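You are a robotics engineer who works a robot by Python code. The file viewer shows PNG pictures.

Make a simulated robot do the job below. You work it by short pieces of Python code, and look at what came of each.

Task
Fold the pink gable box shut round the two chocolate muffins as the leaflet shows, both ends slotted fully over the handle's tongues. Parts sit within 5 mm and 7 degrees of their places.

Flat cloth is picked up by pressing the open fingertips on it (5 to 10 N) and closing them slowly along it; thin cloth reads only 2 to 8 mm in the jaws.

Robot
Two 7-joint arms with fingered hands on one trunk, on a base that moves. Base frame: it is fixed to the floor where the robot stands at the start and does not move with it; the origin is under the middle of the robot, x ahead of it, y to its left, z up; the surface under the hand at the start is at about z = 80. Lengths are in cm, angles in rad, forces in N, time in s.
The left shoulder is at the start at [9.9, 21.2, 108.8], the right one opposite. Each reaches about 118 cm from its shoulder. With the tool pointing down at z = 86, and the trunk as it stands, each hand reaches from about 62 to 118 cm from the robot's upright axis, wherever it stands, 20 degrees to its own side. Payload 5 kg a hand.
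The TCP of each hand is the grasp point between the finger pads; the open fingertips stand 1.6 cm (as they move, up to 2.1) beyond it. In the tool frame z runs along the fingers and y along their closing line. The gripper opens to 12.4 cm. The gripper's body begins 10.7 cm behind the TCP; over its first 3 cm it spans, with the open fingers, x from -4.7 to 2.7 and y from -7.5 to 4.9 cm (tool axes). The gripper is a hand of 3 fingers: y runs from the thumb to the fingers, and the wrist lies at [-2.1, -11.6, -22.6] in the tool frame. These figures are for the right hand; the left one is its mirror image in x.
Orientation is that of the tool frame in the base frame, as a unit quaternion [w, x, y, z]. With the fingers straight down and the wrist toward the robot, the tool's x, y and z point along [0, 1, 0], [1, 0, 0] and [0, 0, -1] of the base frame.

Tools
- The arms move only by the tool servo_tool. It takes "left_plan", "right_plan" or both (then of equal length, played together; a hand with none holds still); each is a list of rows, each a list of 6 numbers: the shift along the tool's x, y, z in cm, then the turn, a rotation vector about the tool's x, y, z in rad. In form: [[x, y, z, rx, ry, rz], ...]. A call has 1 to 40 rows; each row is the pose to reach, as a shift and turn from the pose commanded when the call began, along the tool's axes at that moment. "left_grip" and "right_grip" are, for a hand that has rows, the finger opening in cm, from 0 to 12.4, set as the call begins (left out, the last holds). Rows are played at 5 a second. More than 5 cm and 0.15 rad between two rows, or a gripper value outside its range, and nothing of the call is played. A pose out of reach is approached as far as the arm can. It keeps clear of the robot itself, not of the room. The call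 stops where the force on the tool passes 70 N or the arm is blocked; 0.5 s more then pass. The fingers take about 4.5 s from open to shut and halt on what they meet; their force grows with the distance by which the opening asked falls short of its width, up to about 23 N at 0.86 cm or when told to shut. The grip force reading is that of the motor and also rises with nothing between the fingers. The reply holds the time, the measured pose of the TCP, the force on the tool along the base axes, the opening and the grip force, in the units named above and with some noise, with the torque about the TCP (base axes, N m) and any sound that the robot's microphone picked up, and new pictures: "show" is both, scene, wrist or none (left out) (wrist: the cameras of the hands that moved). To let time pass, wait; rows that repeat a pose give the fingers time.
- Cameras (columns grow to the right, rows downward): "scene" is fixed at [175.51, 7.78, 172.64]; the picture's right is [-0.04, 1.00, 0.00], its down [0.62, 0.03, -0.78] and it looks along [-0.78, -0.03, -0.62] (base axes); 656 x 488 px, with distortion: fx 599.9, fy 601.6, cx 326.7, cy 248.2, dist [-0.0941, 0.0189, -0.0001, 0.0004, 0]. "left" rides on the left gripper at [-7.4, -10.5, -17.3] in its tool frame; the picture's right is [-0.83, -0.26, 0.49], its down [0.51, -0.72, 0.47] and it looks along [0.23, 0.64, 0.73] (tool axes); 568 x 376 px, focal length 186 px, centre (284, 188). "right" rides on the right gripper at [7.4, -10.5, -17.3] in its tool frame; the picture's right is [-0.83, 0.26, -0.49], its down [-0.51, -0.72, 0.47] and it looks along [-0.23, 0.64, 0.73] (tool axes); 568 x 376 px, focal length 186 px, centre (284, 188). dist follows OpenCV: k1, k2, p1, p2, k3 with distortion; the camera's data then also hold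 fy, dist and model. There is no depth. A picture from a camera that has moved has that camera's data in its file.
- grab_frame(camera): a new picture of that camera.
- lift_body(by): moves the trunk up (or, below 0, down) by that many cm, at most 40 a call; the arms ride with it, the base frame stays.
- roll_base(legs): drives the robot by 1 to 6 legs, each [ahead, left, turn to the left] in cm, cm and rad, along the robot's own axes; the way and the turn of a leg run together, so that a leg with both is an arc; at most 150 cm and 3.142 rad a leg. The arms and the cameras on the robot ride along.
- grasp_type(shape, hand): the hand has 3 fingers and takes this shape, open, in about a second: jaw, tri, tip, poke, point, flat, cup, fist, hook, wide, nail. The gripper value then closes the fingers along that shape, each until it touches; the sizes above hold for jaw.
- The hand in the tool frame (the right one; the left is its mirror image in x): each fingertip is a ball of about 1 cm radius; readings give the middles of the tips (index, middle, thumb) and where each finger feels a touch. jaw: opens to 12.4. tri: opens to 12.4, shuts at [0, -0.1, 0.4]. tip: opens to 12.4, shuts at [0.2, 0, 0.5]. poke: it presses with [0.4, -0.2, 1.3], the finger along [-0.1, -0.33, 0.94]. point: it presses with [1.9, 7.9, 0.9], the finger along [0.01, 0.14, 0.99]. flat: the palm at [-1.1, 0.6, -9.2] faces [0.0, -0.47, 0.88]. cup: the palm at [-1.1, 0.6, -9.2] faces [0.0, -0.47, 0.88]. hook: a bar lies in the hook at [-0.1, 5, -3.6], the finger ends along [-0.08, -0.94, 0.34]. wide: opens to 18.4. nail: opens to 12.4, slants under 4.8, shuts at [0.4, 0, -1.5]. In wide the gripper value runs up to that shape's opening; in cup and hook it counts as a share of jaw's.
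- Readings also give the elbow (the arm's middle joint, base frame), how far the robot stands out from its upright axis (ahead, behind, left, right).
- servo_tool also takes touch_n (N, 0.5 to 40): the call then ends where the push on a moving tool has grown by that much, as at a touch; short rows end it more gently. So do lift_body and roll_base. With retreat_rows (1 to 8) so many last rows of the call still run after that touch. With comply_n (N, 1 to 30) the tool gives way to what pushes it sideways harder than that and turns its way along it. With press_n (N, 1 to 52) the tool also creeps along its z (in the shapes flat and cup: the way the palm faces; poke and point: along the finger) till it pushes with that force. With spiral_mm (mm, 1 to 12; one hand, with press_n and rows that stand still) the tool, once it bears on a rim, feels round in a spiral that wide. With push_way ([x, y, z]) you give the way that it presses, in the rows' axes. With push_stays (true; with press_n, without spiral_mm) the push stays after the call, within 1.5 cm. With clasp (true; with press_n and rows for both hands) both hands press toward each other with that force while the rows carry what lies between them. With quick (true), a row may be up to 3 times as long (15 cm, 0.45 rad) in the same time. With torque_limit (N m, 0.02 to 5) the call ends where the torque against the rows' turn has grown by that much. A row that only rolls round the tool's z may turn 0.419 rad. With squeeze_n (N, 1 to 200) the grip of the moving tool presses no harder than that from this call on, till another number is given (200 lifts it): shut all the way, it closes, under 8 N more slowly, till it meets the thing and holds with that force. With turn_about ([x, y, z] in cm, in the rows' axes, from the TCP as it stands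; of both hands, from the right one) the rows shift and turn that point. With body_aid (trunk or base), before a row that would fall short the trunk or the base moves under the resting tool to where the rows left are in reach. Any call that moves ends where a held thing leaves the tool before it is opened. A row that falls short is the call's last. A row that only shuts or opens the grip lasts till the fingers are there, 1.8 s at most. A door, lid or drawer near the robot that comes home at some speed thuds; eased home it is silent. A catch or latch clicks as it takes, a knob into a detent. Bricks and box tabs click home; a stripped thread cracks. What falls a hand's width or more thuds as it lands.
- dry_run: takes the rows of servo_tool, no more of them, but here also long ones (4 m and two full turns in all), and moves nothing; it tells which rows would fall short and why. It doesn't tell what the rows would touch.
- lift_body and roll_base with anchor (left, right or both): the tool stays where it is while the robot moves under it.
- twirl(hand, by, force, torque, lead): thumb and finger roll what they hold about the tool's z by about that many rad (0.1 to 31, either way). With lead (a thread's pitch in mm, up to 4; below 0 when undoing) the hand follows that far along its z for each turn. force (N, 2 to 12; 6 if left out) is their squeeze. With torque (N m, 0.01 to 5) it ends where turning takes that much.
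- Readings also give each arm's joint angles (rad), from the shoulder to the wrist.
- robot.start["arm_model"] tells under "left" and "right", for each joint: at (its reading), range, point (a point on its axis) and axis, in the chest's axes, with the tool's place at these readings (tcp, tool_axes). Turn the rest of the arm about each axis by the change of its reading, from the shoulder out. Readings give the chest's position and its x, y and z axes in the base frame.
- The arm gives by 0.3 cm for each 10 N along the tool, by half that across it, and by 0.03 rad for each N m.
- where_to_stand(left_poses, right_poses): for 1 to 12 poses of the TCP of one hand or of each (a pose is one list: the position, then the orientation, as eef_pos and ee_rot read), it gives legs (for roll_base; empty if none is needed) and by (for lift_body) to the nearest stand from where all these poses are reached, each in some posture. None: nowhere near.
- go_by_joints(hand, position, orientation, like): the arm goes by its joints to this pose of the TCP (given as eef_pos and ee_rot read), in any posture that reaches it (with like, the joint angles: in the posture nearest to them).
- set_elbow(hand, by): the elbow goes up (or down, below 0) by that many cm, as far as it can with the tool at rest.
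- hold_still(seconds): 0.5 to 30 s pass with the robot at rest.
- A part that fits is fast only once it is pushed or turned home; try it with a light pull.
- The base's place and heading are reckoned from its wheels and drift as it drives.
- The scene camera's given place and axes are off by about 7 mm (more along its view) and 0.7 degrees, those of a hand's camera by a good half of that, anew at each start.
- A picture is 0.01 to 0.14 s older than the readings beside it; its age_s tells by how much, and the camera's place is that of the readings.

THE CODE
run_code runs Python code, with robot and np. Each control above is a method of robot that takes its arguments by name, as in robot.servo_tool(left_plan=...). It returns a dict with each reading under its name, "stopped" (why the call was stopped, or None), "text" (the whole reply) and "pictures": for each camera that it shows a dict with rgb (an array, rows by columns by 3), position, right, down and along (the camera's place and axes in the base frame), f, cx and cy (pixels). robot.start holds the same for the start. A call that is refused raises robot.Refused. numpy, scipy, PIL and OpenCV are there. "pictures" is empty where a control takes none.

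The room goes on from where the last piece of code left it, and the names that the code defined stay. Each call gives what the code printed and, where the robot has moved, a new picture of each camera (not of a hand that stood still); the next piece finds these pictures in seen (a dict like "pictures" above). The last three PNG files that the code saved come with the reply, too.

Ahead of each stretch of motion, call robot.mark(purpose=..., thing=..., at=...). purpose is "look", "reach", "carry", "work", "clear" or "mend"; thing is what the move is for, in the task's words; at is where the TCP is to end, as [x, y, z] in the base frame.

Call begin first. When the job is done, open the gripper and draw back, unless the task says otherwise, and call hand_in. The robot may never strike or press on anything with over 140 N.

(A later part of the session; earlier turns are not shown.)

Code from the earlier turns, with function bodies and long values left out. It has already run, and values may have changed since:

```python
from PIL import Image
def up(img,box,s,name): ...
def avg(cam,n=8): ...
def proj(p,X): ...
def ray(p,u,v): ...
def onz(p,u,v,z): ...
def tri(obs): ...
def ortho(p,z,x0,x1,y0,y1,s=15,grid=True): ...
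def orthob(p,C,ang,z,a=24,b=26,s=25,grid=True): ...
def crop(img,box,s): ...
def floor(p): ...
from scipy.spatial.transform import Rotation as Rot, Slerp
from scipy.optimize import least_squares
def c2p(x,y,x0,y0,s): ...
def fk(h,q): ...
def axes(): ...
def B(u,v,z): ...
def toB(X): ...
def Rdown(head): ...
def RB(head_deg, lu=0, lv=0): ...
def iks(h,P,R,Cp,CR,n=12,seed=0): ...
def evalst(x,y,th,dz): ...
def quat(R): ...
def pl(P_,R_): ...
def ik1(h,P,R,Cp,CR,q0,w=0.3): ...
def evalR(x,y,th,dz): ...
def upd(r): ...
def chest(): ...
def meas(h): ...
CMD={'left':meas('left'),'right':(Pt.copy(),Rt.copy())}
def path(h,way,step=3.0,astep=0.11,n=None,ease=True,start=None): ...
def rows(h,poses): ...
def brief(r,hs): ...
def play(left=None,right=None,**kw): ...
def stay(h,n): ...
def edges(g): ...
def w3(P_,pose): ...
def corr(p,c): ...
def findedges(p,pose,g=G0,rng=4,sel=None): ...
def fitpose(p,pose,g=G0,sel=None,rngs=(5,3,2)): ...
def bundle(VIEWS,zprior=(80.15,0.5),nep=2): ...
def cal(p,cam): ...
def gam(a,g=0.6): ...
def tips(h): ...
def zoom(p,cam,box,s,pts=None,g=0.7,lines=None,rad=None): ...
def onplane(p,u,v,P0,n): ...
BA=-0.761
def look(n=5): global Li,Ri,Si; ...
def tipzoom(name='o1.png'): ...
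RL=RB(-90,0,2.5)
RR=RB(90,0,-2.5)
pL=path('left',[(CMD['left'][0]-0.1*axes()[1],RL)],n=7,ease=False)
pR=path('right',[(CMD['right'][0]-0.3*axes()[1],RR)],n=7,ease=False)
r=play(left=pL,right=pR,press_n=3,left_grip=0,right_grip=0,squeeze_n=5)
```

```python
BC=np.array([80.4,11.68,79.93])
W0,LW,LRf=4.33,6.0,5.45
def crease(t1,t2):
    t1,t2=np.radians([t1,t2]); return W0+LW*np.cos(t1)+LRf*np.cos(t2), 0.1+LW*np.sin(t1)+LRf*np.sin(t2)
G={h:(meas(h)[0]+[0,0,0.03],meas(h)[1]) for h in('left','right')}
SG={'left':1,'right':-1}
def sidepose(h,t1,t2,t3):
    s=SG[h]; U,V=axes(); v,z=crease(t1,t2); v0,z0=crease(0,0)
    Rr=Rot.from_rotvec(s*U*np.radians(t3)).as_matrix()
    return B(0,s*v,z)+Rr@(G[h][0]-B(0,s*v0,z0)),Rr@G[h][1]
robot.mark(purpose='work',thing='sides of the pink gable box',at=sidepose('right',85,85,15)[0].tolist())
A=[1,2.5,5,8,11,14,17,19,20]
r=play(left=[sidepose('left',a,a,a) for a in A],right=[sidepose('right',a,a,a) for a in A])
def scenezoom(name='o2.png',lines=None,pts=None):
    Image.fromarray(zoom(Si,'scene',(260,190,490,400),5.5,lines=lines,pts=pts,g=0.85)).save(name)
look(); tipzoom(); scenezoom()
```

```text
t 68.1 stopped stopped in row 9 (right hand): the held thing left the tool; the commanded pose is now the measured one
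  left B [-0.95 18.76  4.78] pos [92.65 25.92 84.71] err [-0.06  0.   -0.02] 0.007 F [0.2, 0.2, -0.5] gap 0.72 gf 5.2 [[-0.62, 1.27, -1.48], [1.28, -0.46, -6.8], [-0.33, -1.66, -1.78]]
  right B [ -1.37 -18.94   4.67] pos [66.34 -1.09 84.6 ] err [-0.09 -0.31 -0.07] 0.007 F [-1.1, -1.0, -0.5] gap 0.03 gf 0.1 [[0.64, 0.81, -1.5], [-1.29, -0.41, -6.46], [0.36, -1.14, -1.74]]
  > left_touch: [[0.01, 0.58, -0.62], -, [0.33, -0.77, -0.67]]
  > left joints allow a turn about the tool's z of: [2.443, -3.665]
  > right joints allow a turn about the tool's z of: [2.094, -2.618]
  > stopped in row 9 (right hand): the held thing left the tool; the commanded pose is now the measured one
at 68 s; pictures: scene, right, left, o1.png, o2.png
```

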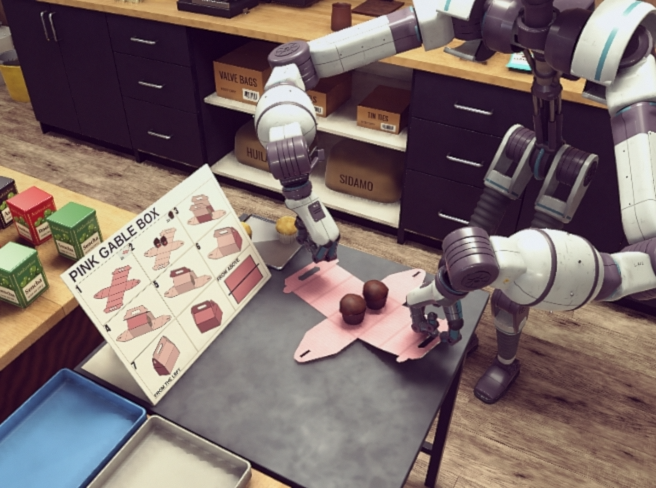

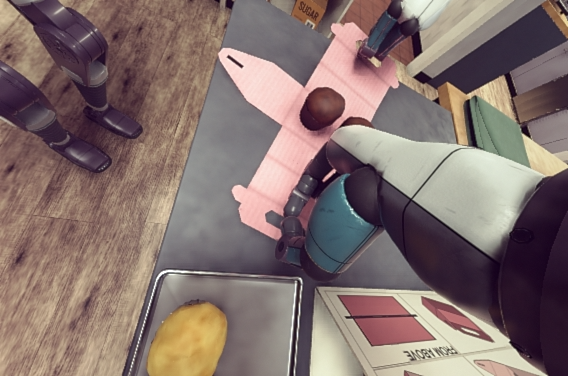

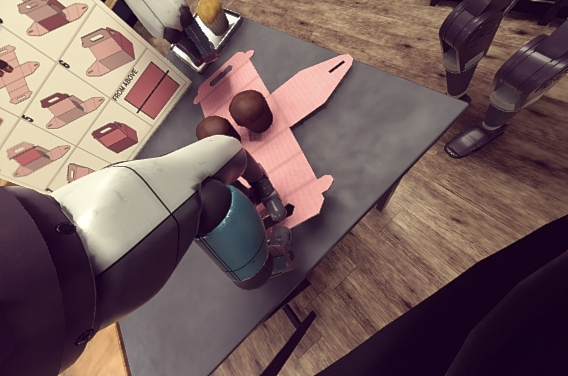

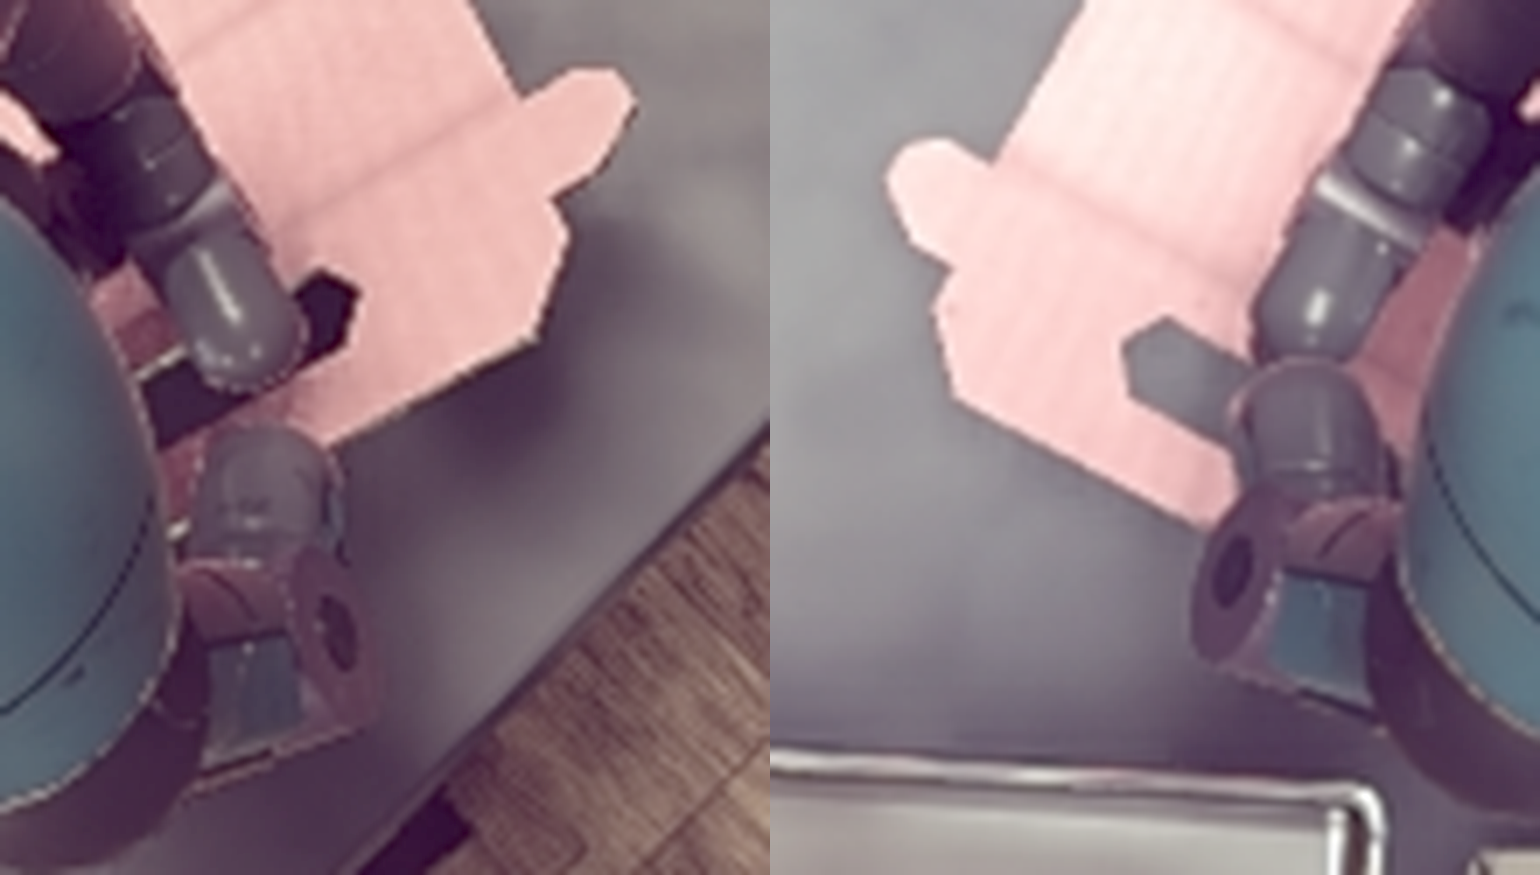

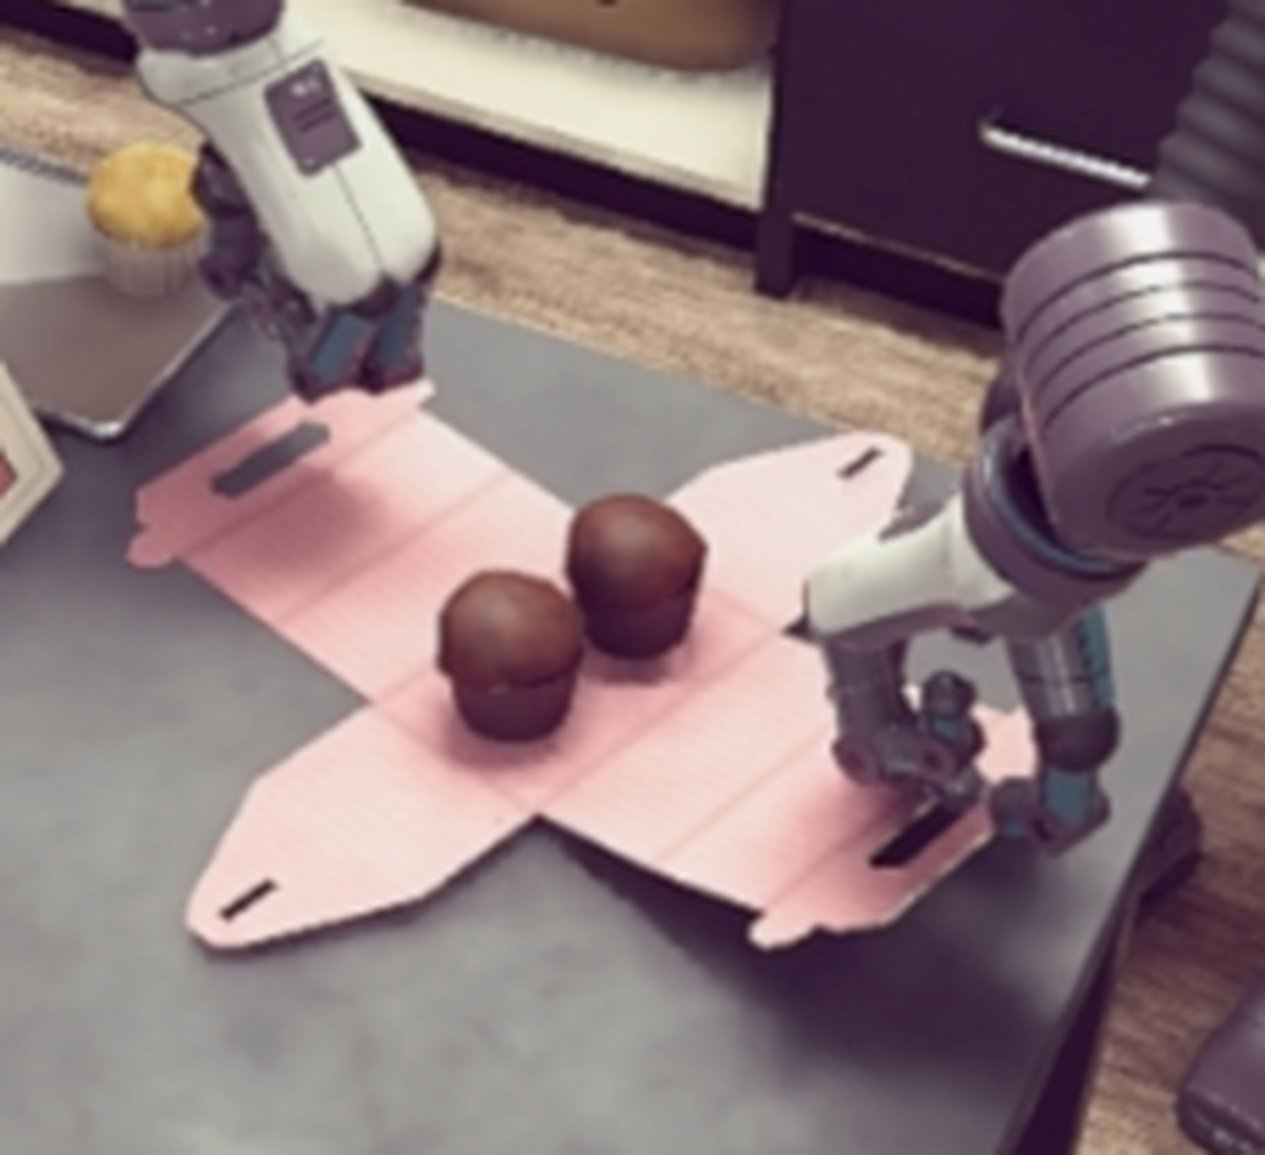

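```python
LH=6.98; EH=7.12
HP=[(LH,0),(LH,0.45),(7.9,0.45),(8.55,0.95),(8.55,1.65),(7.7,2.35),(6.75,2.5),(6.75,3.2),(5.65,4.5)]
HP=HP+[(-a,b) for a,b in HP[::-1]]
HOLE=[(2.85,1.3),(3.3,2.2),(2.85,3.08),(-2.85,3.08),(-3.3,2.2),(-2.85,1.3),(2.85,1.3)]
EP=[(4.43,0),(4.43,6.2),(1.6,12.2),(0.75,13.08)]; EP=EP+[(-a,b) for a,b in EP[::-1]]
SLOT=[(.35,9.3),(.35,11.95),(-.35,11.95),(-.35,9.3),(.35,9.3)]
ST=dict(u=0,v=0,z=0,yaw=0,roll=0,pitch=0,L1=0,L2=0,L3=0,R1=0,R2=0,R3=0,EF=0,EN=0)
def bpt(st,part,a,b):
    # part: base, L1..3, R1..3 (a along u, b along the panel), EF/EN (a along v); angles are from the floor's plane
    if part=='base': q=np.array([a,b,0.])
    elif part[0]=='E':
        s=1 if part=='EF' else -1; t=np.radians(st[part]); q=np.array([s*(EH+b*np.cos(t)),a,b*np.sin(t)])
    else:
        s=1 if part[0]=='L' else -1; k=int(part[1]); ls=[LW,LRf][:k-1]+[b]; t=np.radians([st[part[0]+str(i+1)] for i in range(k)])
        q=np.array([a,s*(W0+np.dot(ls,np.cos(t))),np.dot(ls,np.sin(t))])
    q=Rot.from_euler('ZYX',[st['yaw'],st['pitch'],st['roll']],degrees=True).apply(q)+[st['u'],st['v'],st['z']+0.15]
    return B(*q)
def wire(st):
    Ls=[]
    for s in 'LR':
        Ls.append([bpt(st,s+'1',a,b) for a,b in[(LH,0),(LH,LW),(-LH,LW),(-LH,0),(LH,0)]])
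        Ls.append([bpt(st,s+'2',a,b) for a,b in[(LH,0),(LH,LRf),(-LH,LRf),(-LH,0)]])
        Ls.append([bpt(st,s+'3',a,b) for a,b in HP]);Ls.append([bpt(st,s+'3',a,b) for a,b in HOLE])
    for e in('EF','EN'):
        Ls.append([bpt(st,e,a,b) for a,b in EP+EP[:1]]);Ls.append([bpt(st,e,a,b) for a,b in SLOT])
    return Ls
def fitst(st,free,obs):
    def f(x):
        s=dict(st); s.update(zip(free,x)); return np.concatenate([proj(p,bpt(s,*k))-uv for p,k,uv in obs]+[0.01*(x-x0)])
    x0=np.array([st[k] for k in free],float); s=least_squares(f,x0); o=dict(st); o.update(zip(free,s.x))
    print({k:round(float(v),2) for k,v in o.items()},'res',np.round(s.fun[:2*len(obs)],1)); return o
Sc=cal(Si,'scene'); sp=lambda x,y:c2p(x,y,260,190,5.5)
obs=[(Sc,('base',LH,4.43),sp(540,813)),(Sc,('base',LH,-4.43),sp(370,703)),(Sc,('EF',0,10.6),sp(248,900)),(Sc,('EN',0,10.6),sp(861,463)),
(Sc,('L1',LH,LW),sp(648,866)),(Sc,('L3',LH,0.45),sp(768,911)),(Sc,('R1',LH,LW),sp(272,628)),(Sc,('R3',LH,0.45),sp(178,556)),(Sc,('R3',0,2.2),sp(271,459)),(Sc,('L3',5.65,4.5),sp(893,922)),
(cal(Li,'left'),('L3',-LH,0.45),c2p(523,98,243,165,7)),(cal(Li,'left'),('L3',-5.65,4.5),c2p(540,338,243,165,7)),(cal(Li,'left'),('base',-LH,4.43),(290,128)),(cal(Li,'left'),('EN',0,10.6),(337.5,66.5)),(cal(Ri,'right'),('EN',0,10.6),(232.5,61)),(cal(Ri,'right'),('R3',-LH,0.45),c2p(993-770,163,215,165,7))]
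ST=fitst(ST,['u','v','z','yaw','roll','L1','L2','L3','R1','R2','R3'],obs)
def views(st=None,pts=None):
    w=wire(st) if st else None
    scenezoom('o1.png',w,pts)
    Image.fromarray(np.hstack([zoom(Li,'left',(150,0,400,300),3.2,lines=w,g=0.8),zoom(Ri,'right',(168,0,418,300),3.2,lines=w,g=0.9)])).save('o2.png')
views(ST)
```

```text
{'u': -0.08, 'v': -0.24, 'z': 0.3, 'yaw': -0.17, 'roll': 2.49, 'pitch': 0.0, 'L1': 12.81, 'L2': 17.9, 'L3': 16.26, 'R1': 0.43, 'R2': 3.22, 'R3': 2.81, 'EF': 0.0, 'EN': 0.0} res [-0.3 -0.2  1.1 -0.7  0.4 -0.2  0.3  0.4  0.6 -0.3  0.5 -0.3  0.5 -0.
  0.1 -0.2  0.5 -0.  -2.   0.4  0.3  0.   0.9 -0.9 -0.1 -0.8 -0.3  0.2
  3.3  1.2 -0.3  0. ]
at 68 s; pictures: o1.png, o2.png
```

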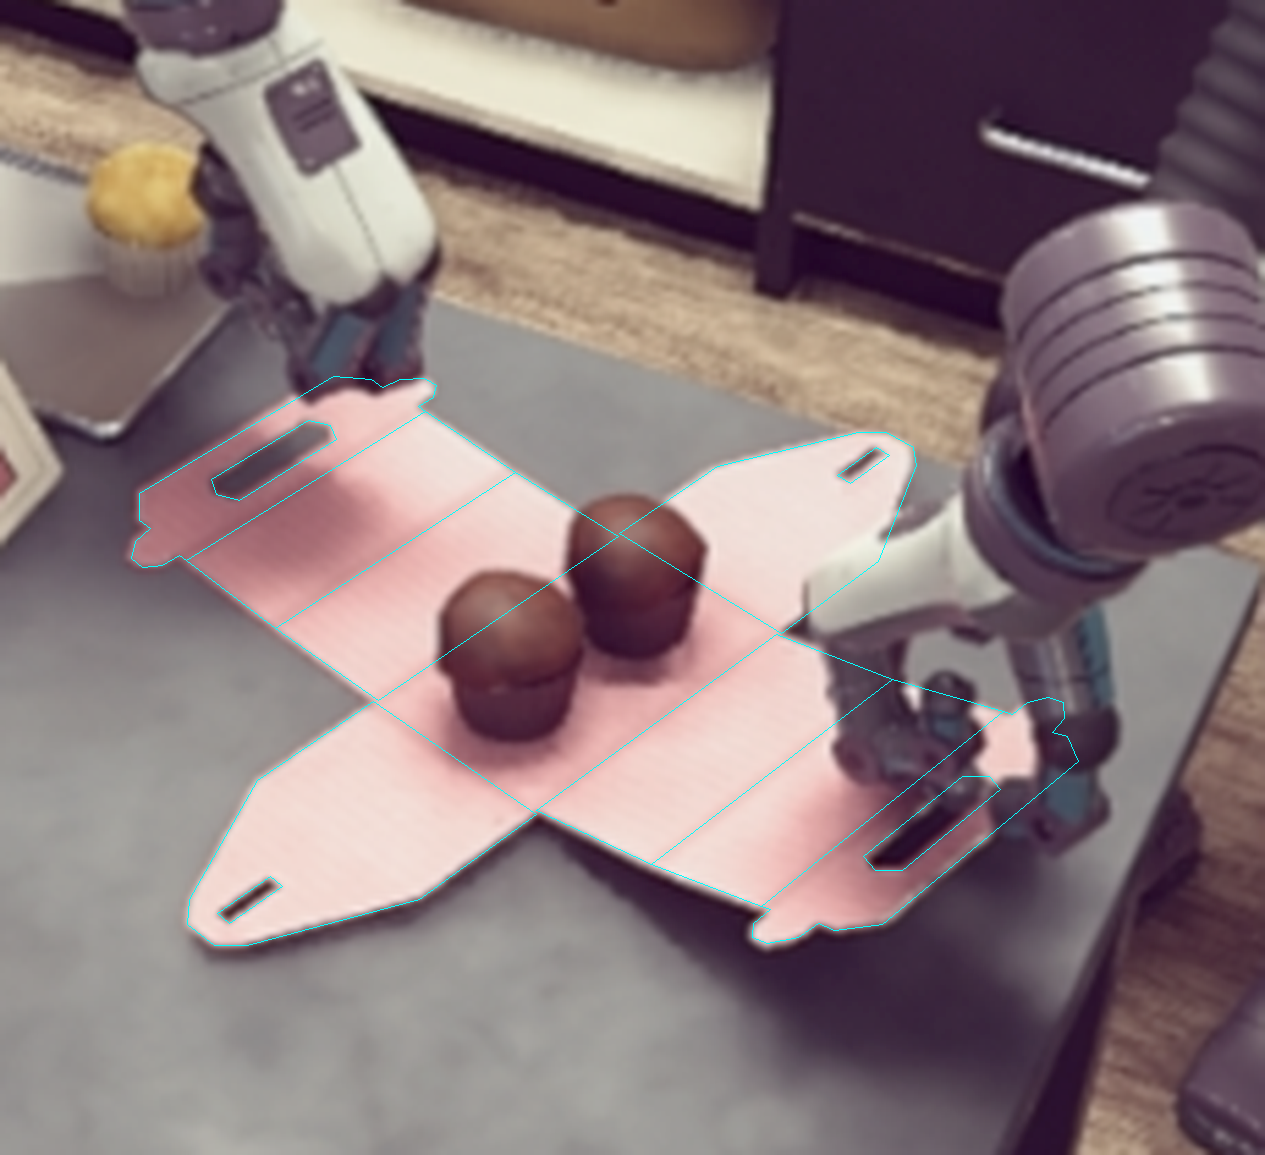

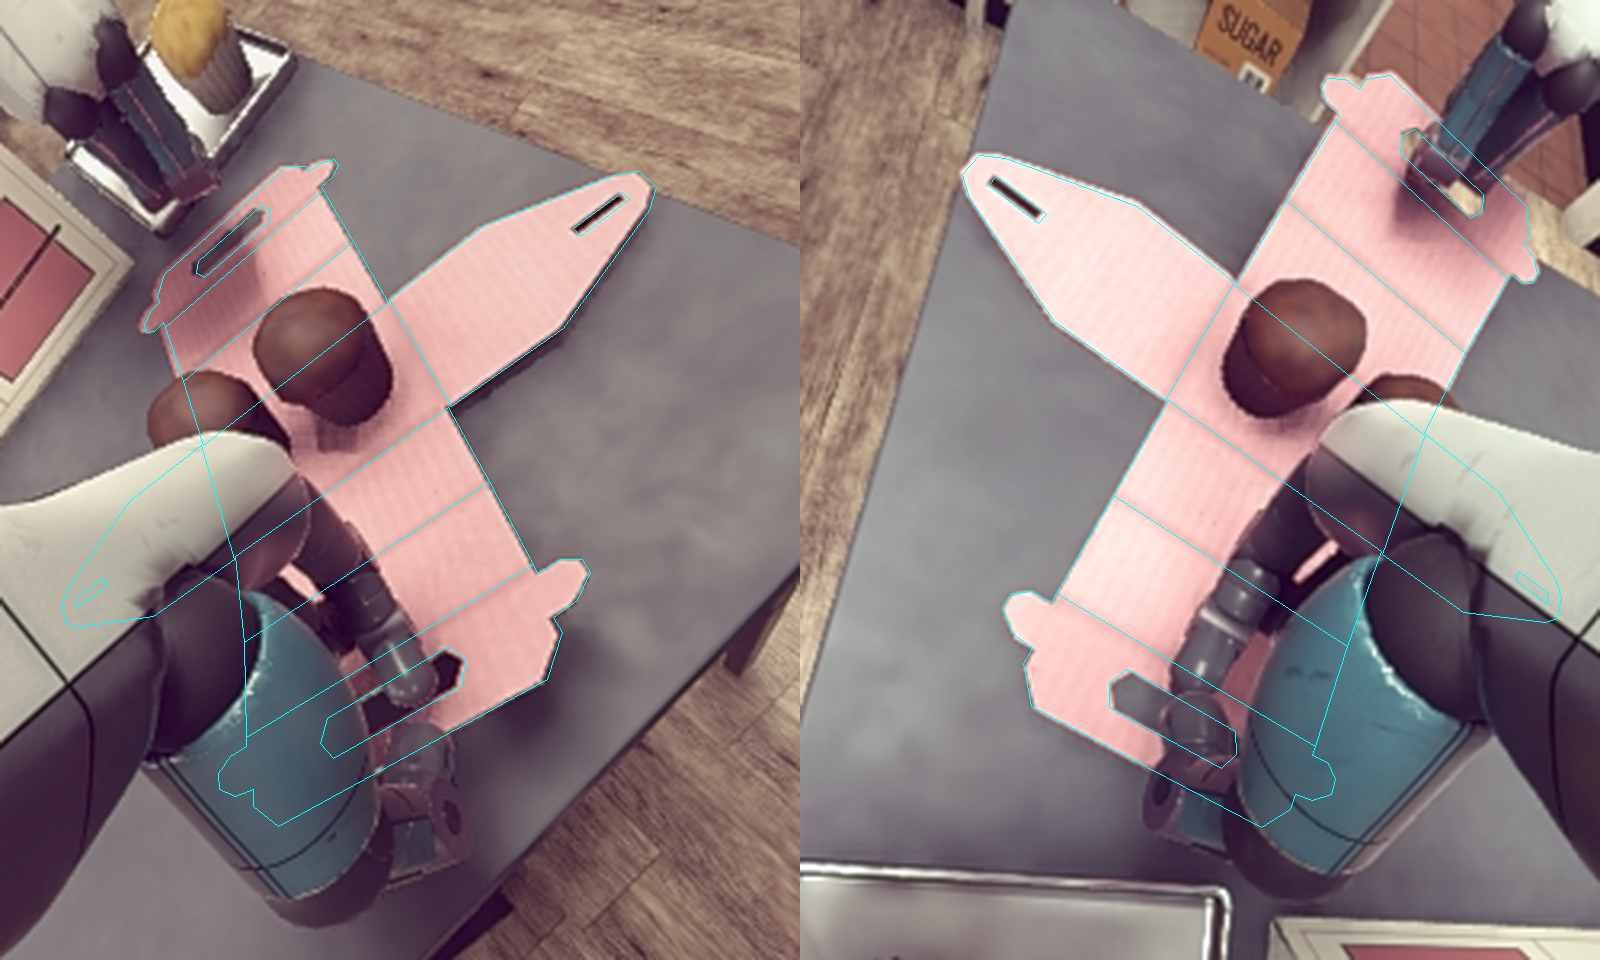

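```python
U,V=axes()
robot.mark(purpose='mend',thing='right handle flap of the pink gable box',at=B(-1.0,-19.0,-0.4).tolist())
RR=RB(82,0,-2.0)
pR=path('right',[(B(-1.0,-19.05,2.0),RR),(B(-1.0,-19.05,0.3),RR)],n=9)
pL=path('left',[(CMD['left'][0]+0.7*V,CMD['left'][1])],n=9)
r=play(left=pL,right=pR,right_grip=2.0)
look(); tipzoom()
Image.fromarray(orthob(cal(Ri,'right'),B(0,-18,0),BA,80.13,10,8,45)).save('o2.png')
```

```text
t 70.6 stopped None
  left B [-0.91 19.41  4.75] pos [93.13 26.36 84.68] err [-0.   -0.07 -0.03] 0.001 F [-1.7, -1.0, -1.1] gap 0.72 gf 4.8 [[-0.62, 1.27, -1.48], [1.28, -0.46, -6.8], [-0.33, -1.66, -1.78]]
  right B [ -1.05 -18.99   0.33] pos [66.54 -1.35 80.26] err [0.   0.08 0.03] 0.007 F [0.4, -0.3, -0.1] gap 1.73 gf 0.1 [[0.49, 1.93, -1.41], [-1.3, -0.42, -5.71], [0.28, -2.07, -1.61]]
  > left_touch: [[-0.03, 0.59, -0.56], -, [0.37, -0.79, -0.66]]
  > left joints allow a turn about the tool's z of: [2.443, -3.665]
  > right joints allow a turn about the tool's z of: [3.316, -2.443]
at 71 s; pictures: scene, right, left, o1.png, o2.png
```

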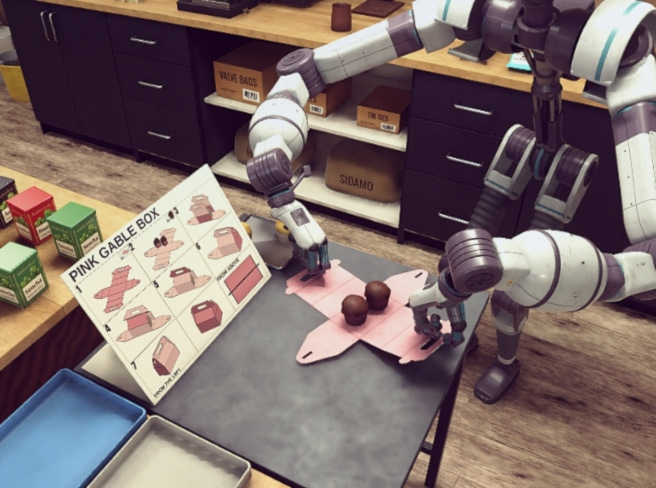

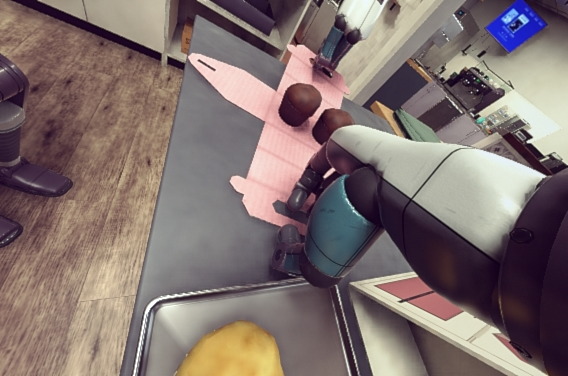

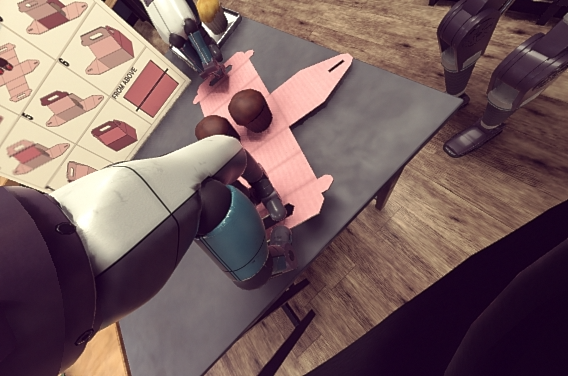

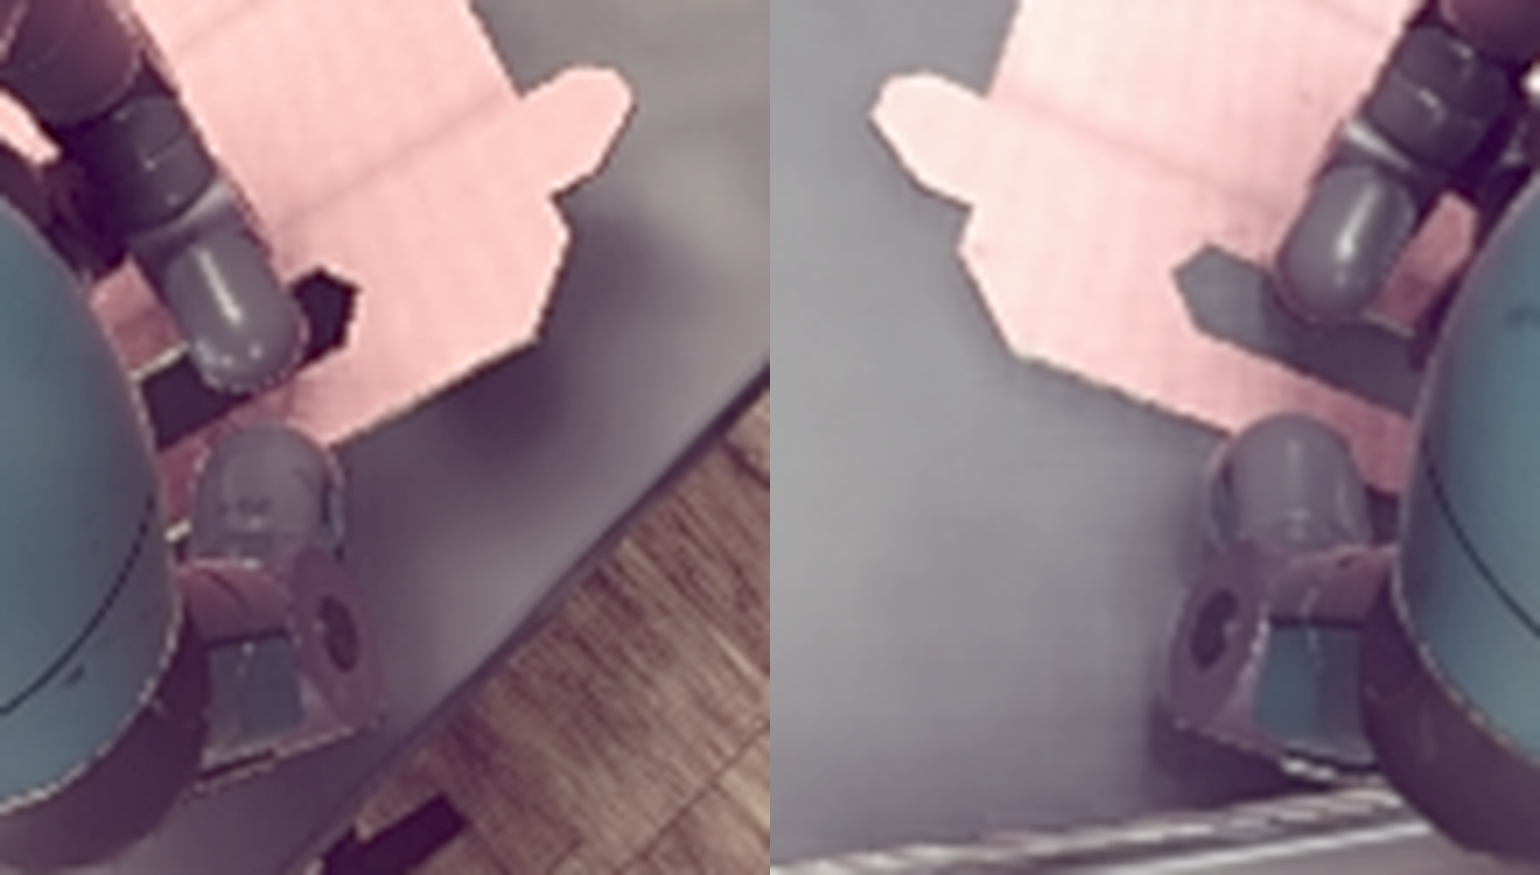

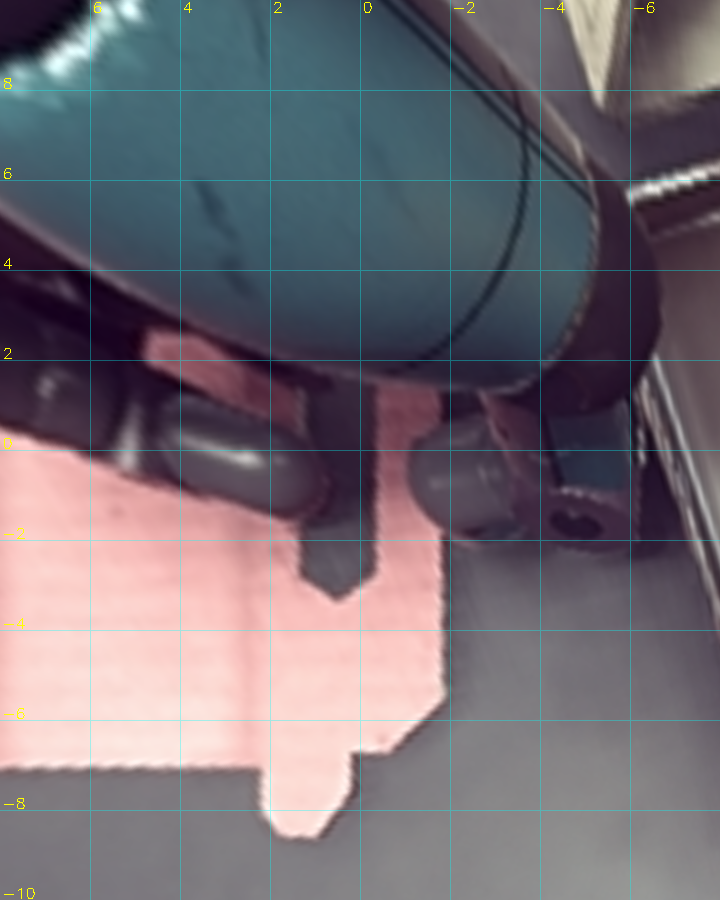

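```python
r=play(right=path('right',[(B(-1.0,-19.1,-0.35),RR)],n=3))
r=play(right=stay('right',4),press_n=4)
r=play(right=path('right',[(CMD['right'][0]+0.08*V,RR)],n=7,ease=False),press_n=4.5,right_grip=0,squeeze_n=6)
look(); tipzoom()
```

```text
t 71.6 stopped None
  right B [ -1.02 -19.03  -0.34] pos [66.54 -1.4  79.59] err [0.04 0.06 0.01] 0.006 F [-0.2, -0.1, 0.1] gap 1.73 gf 0.1 [[0.49, 1.93, -1.41], [-1.3, -0.42, -5.71], [0.28, -2.07, -1.61]]
  > left_touch: [[-0.05, 0.62, -0.55], -, [0.19, -0.78, -0.61]]
  > right_touch: [[0.95, 2.45, -0.56], -, -]
  > right joints allow a turn about the tool's z of: [3.316, -2.443]
t 72.5 stopped None
  right B [ -1.05 -19.05  -0.36] pos [66.5  -1.39 79.57] err [-0.    0.07 -0.01] 0.005 F [-0.7, -0.1, 5.1] gap 2.06 gf 0.0 [[0.57, 1.96, -1.49], [-1.3, -0.42, -5.71], [0.27, -2.07, -1.68]]
  > left_touch: [[-0.02, 0.5, -0.62], -, [0.33, -0.82, -0.59]]
  > right_touch: [[0.67, 2.2, -0.54], -, [0.23, -2.14, -0.59]]
  > right joints allow a turn about the tool's z of: [3.316, -2.443]
t 75.1 stopped None
  right B [ -0.95 -18.97  -0.55] pos [66.63 -1.4  79.38] err [ 0.07 -0.07 -0.19] 0.008 F [2.4, 0.6, 6.0] gap 0.78 gf 5.6 [[0.59, 1.27, -1.3], [-1.25, -0.31, -7.05], [0.31, -1.45, -1.57]]
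  > left_touch: [[0.02, 0.59, -0.65], -, [0.3, -0.75, -0.59]]
  > right_touch: [[0.46, 0.64, -0.54], -, [0.78, -1.11, -0.62]]
  > right joints allow a turn about the tool's z of: [3.316, -2.443]
at 75 s; pictures: scene, right, o1.png
```

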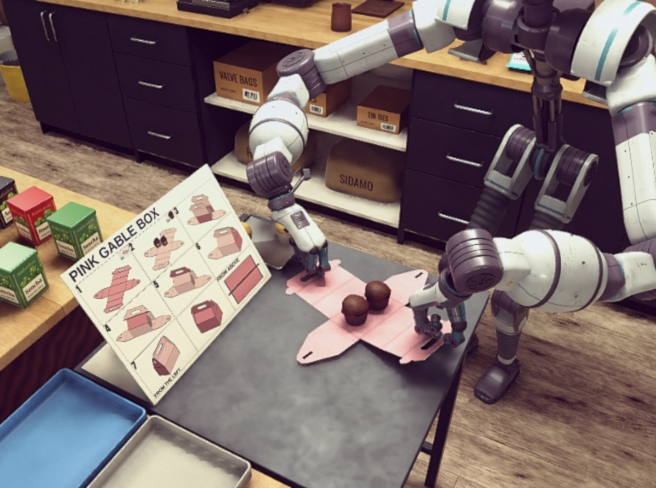

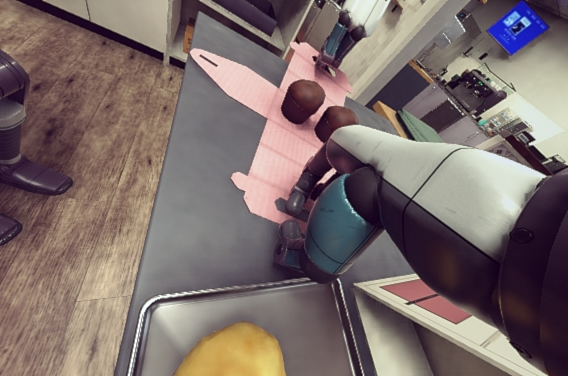

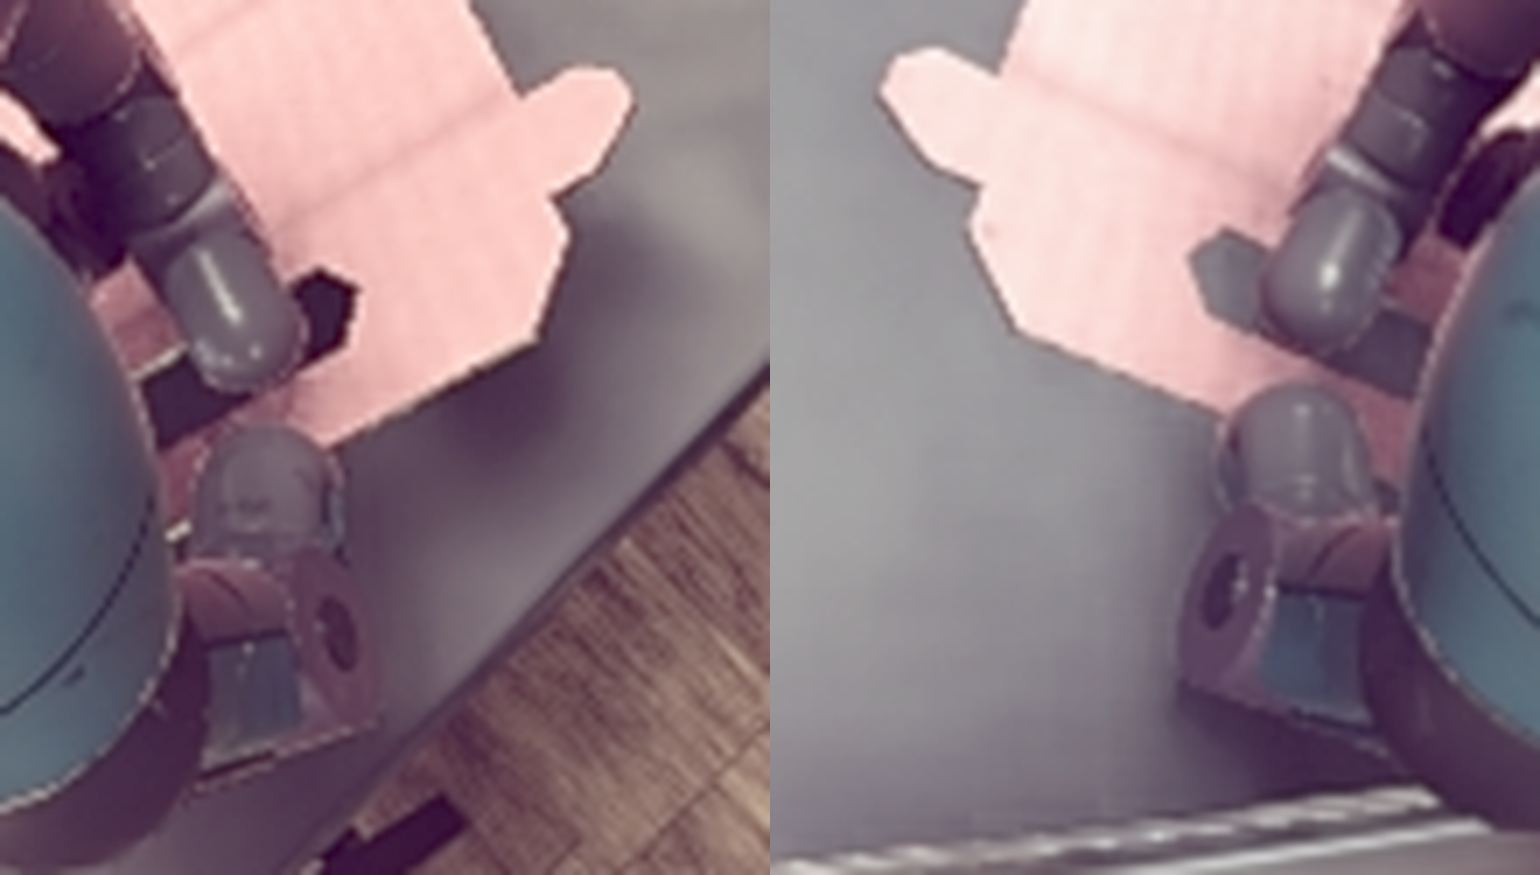

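```python
BC=BC+0.48*V
G['left']=(G['left'][0]+0.48*V,G['left'][1]); G['right']=(meas('right')[0]+[0,0,0.05],meas('right')[1])
robot.mark(purpose='work',thing='sides of the pink gable box',at=sidepose('right',36,40,40)[0].tolist())
def nat(h,a,k): return sidepose(h,a-3*k,a+2*k,a+2*k)
A=np.array([1,2.5,5,8,12,16,20,24,28,32,35,37,38.])
pR=[nat('right',a,min(1,a/15)) for a in A]
pL=[]
for a in A:
    k=(a/38)**1.5; p,R=nat('left',20+18*k,k); pL.append((p+0.22*V*max(0,1-a/8),R))
print(robot.dry_run(left_plan=rows('left',pL),right_plan=rows('right',pR))['text'])
r=play(left=pL,right=pR)
look(); ST.update(u=0,v=0,z=0,yaw=0,roll=0,L1=35,L2=40,L3=40,R1=35,R2=40,R3=40); views(ST)
```

```text
every row is in reach
left fingertips at the last pose, as now bent (base frame): [[89.9, 23.7, 89.3], [90.0, 21.0, 94.6], [91.6, 25.1, 91.3]]
right fingertips at the last pose, as now bent (base frame): [[69.6, 2.4, 89.0], [72.3, 2.7, 94.6], [68.1, 0.9, 90.9]]
t 76.6 stopped stopped in row 6 (left hand): the held thing left the tool; the commanded pose is now the measured one
  left B [-0.99 18.48  5.83] pos [92.76 26.09 85.76] err [ 1.21  1.39 -3.22] 0.269 F [-0.5, -0.1, 0.0] gap 0.0 gf 1.0 [[-0.57, 0.81, -1.38], [1.36, -0.41, -5.71], [-0.34, -1.01, -1.58]]
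  right B [ -1.03 -19.     2.99] pos [66.88 -1.02 82.92] err [-1.7  -1.67 -5.95] 0.421 F [0.6, 0.6, -1.1] gap 0.64 gf 6.0 [[0.59, 1.27, -1.3], [-1.29, -0.23, -7.14], [0.33, -1.61, -1.64]]
  > right_touch: [[0.07, 0.61, -0.59], -, [0.28, -0.78, -0.57]]
  > left joints allow a turn about the tool's z of: [2.443, -3.665]
  > right joints allow a turn about the tool's z of: [2.094, -2.618]
  > stopped in row 6 (left hand): the held thing left the tool; the commanded pose is now the measured one
at 77 s; pictures: scene, right, left, o1.png, o2.png
```

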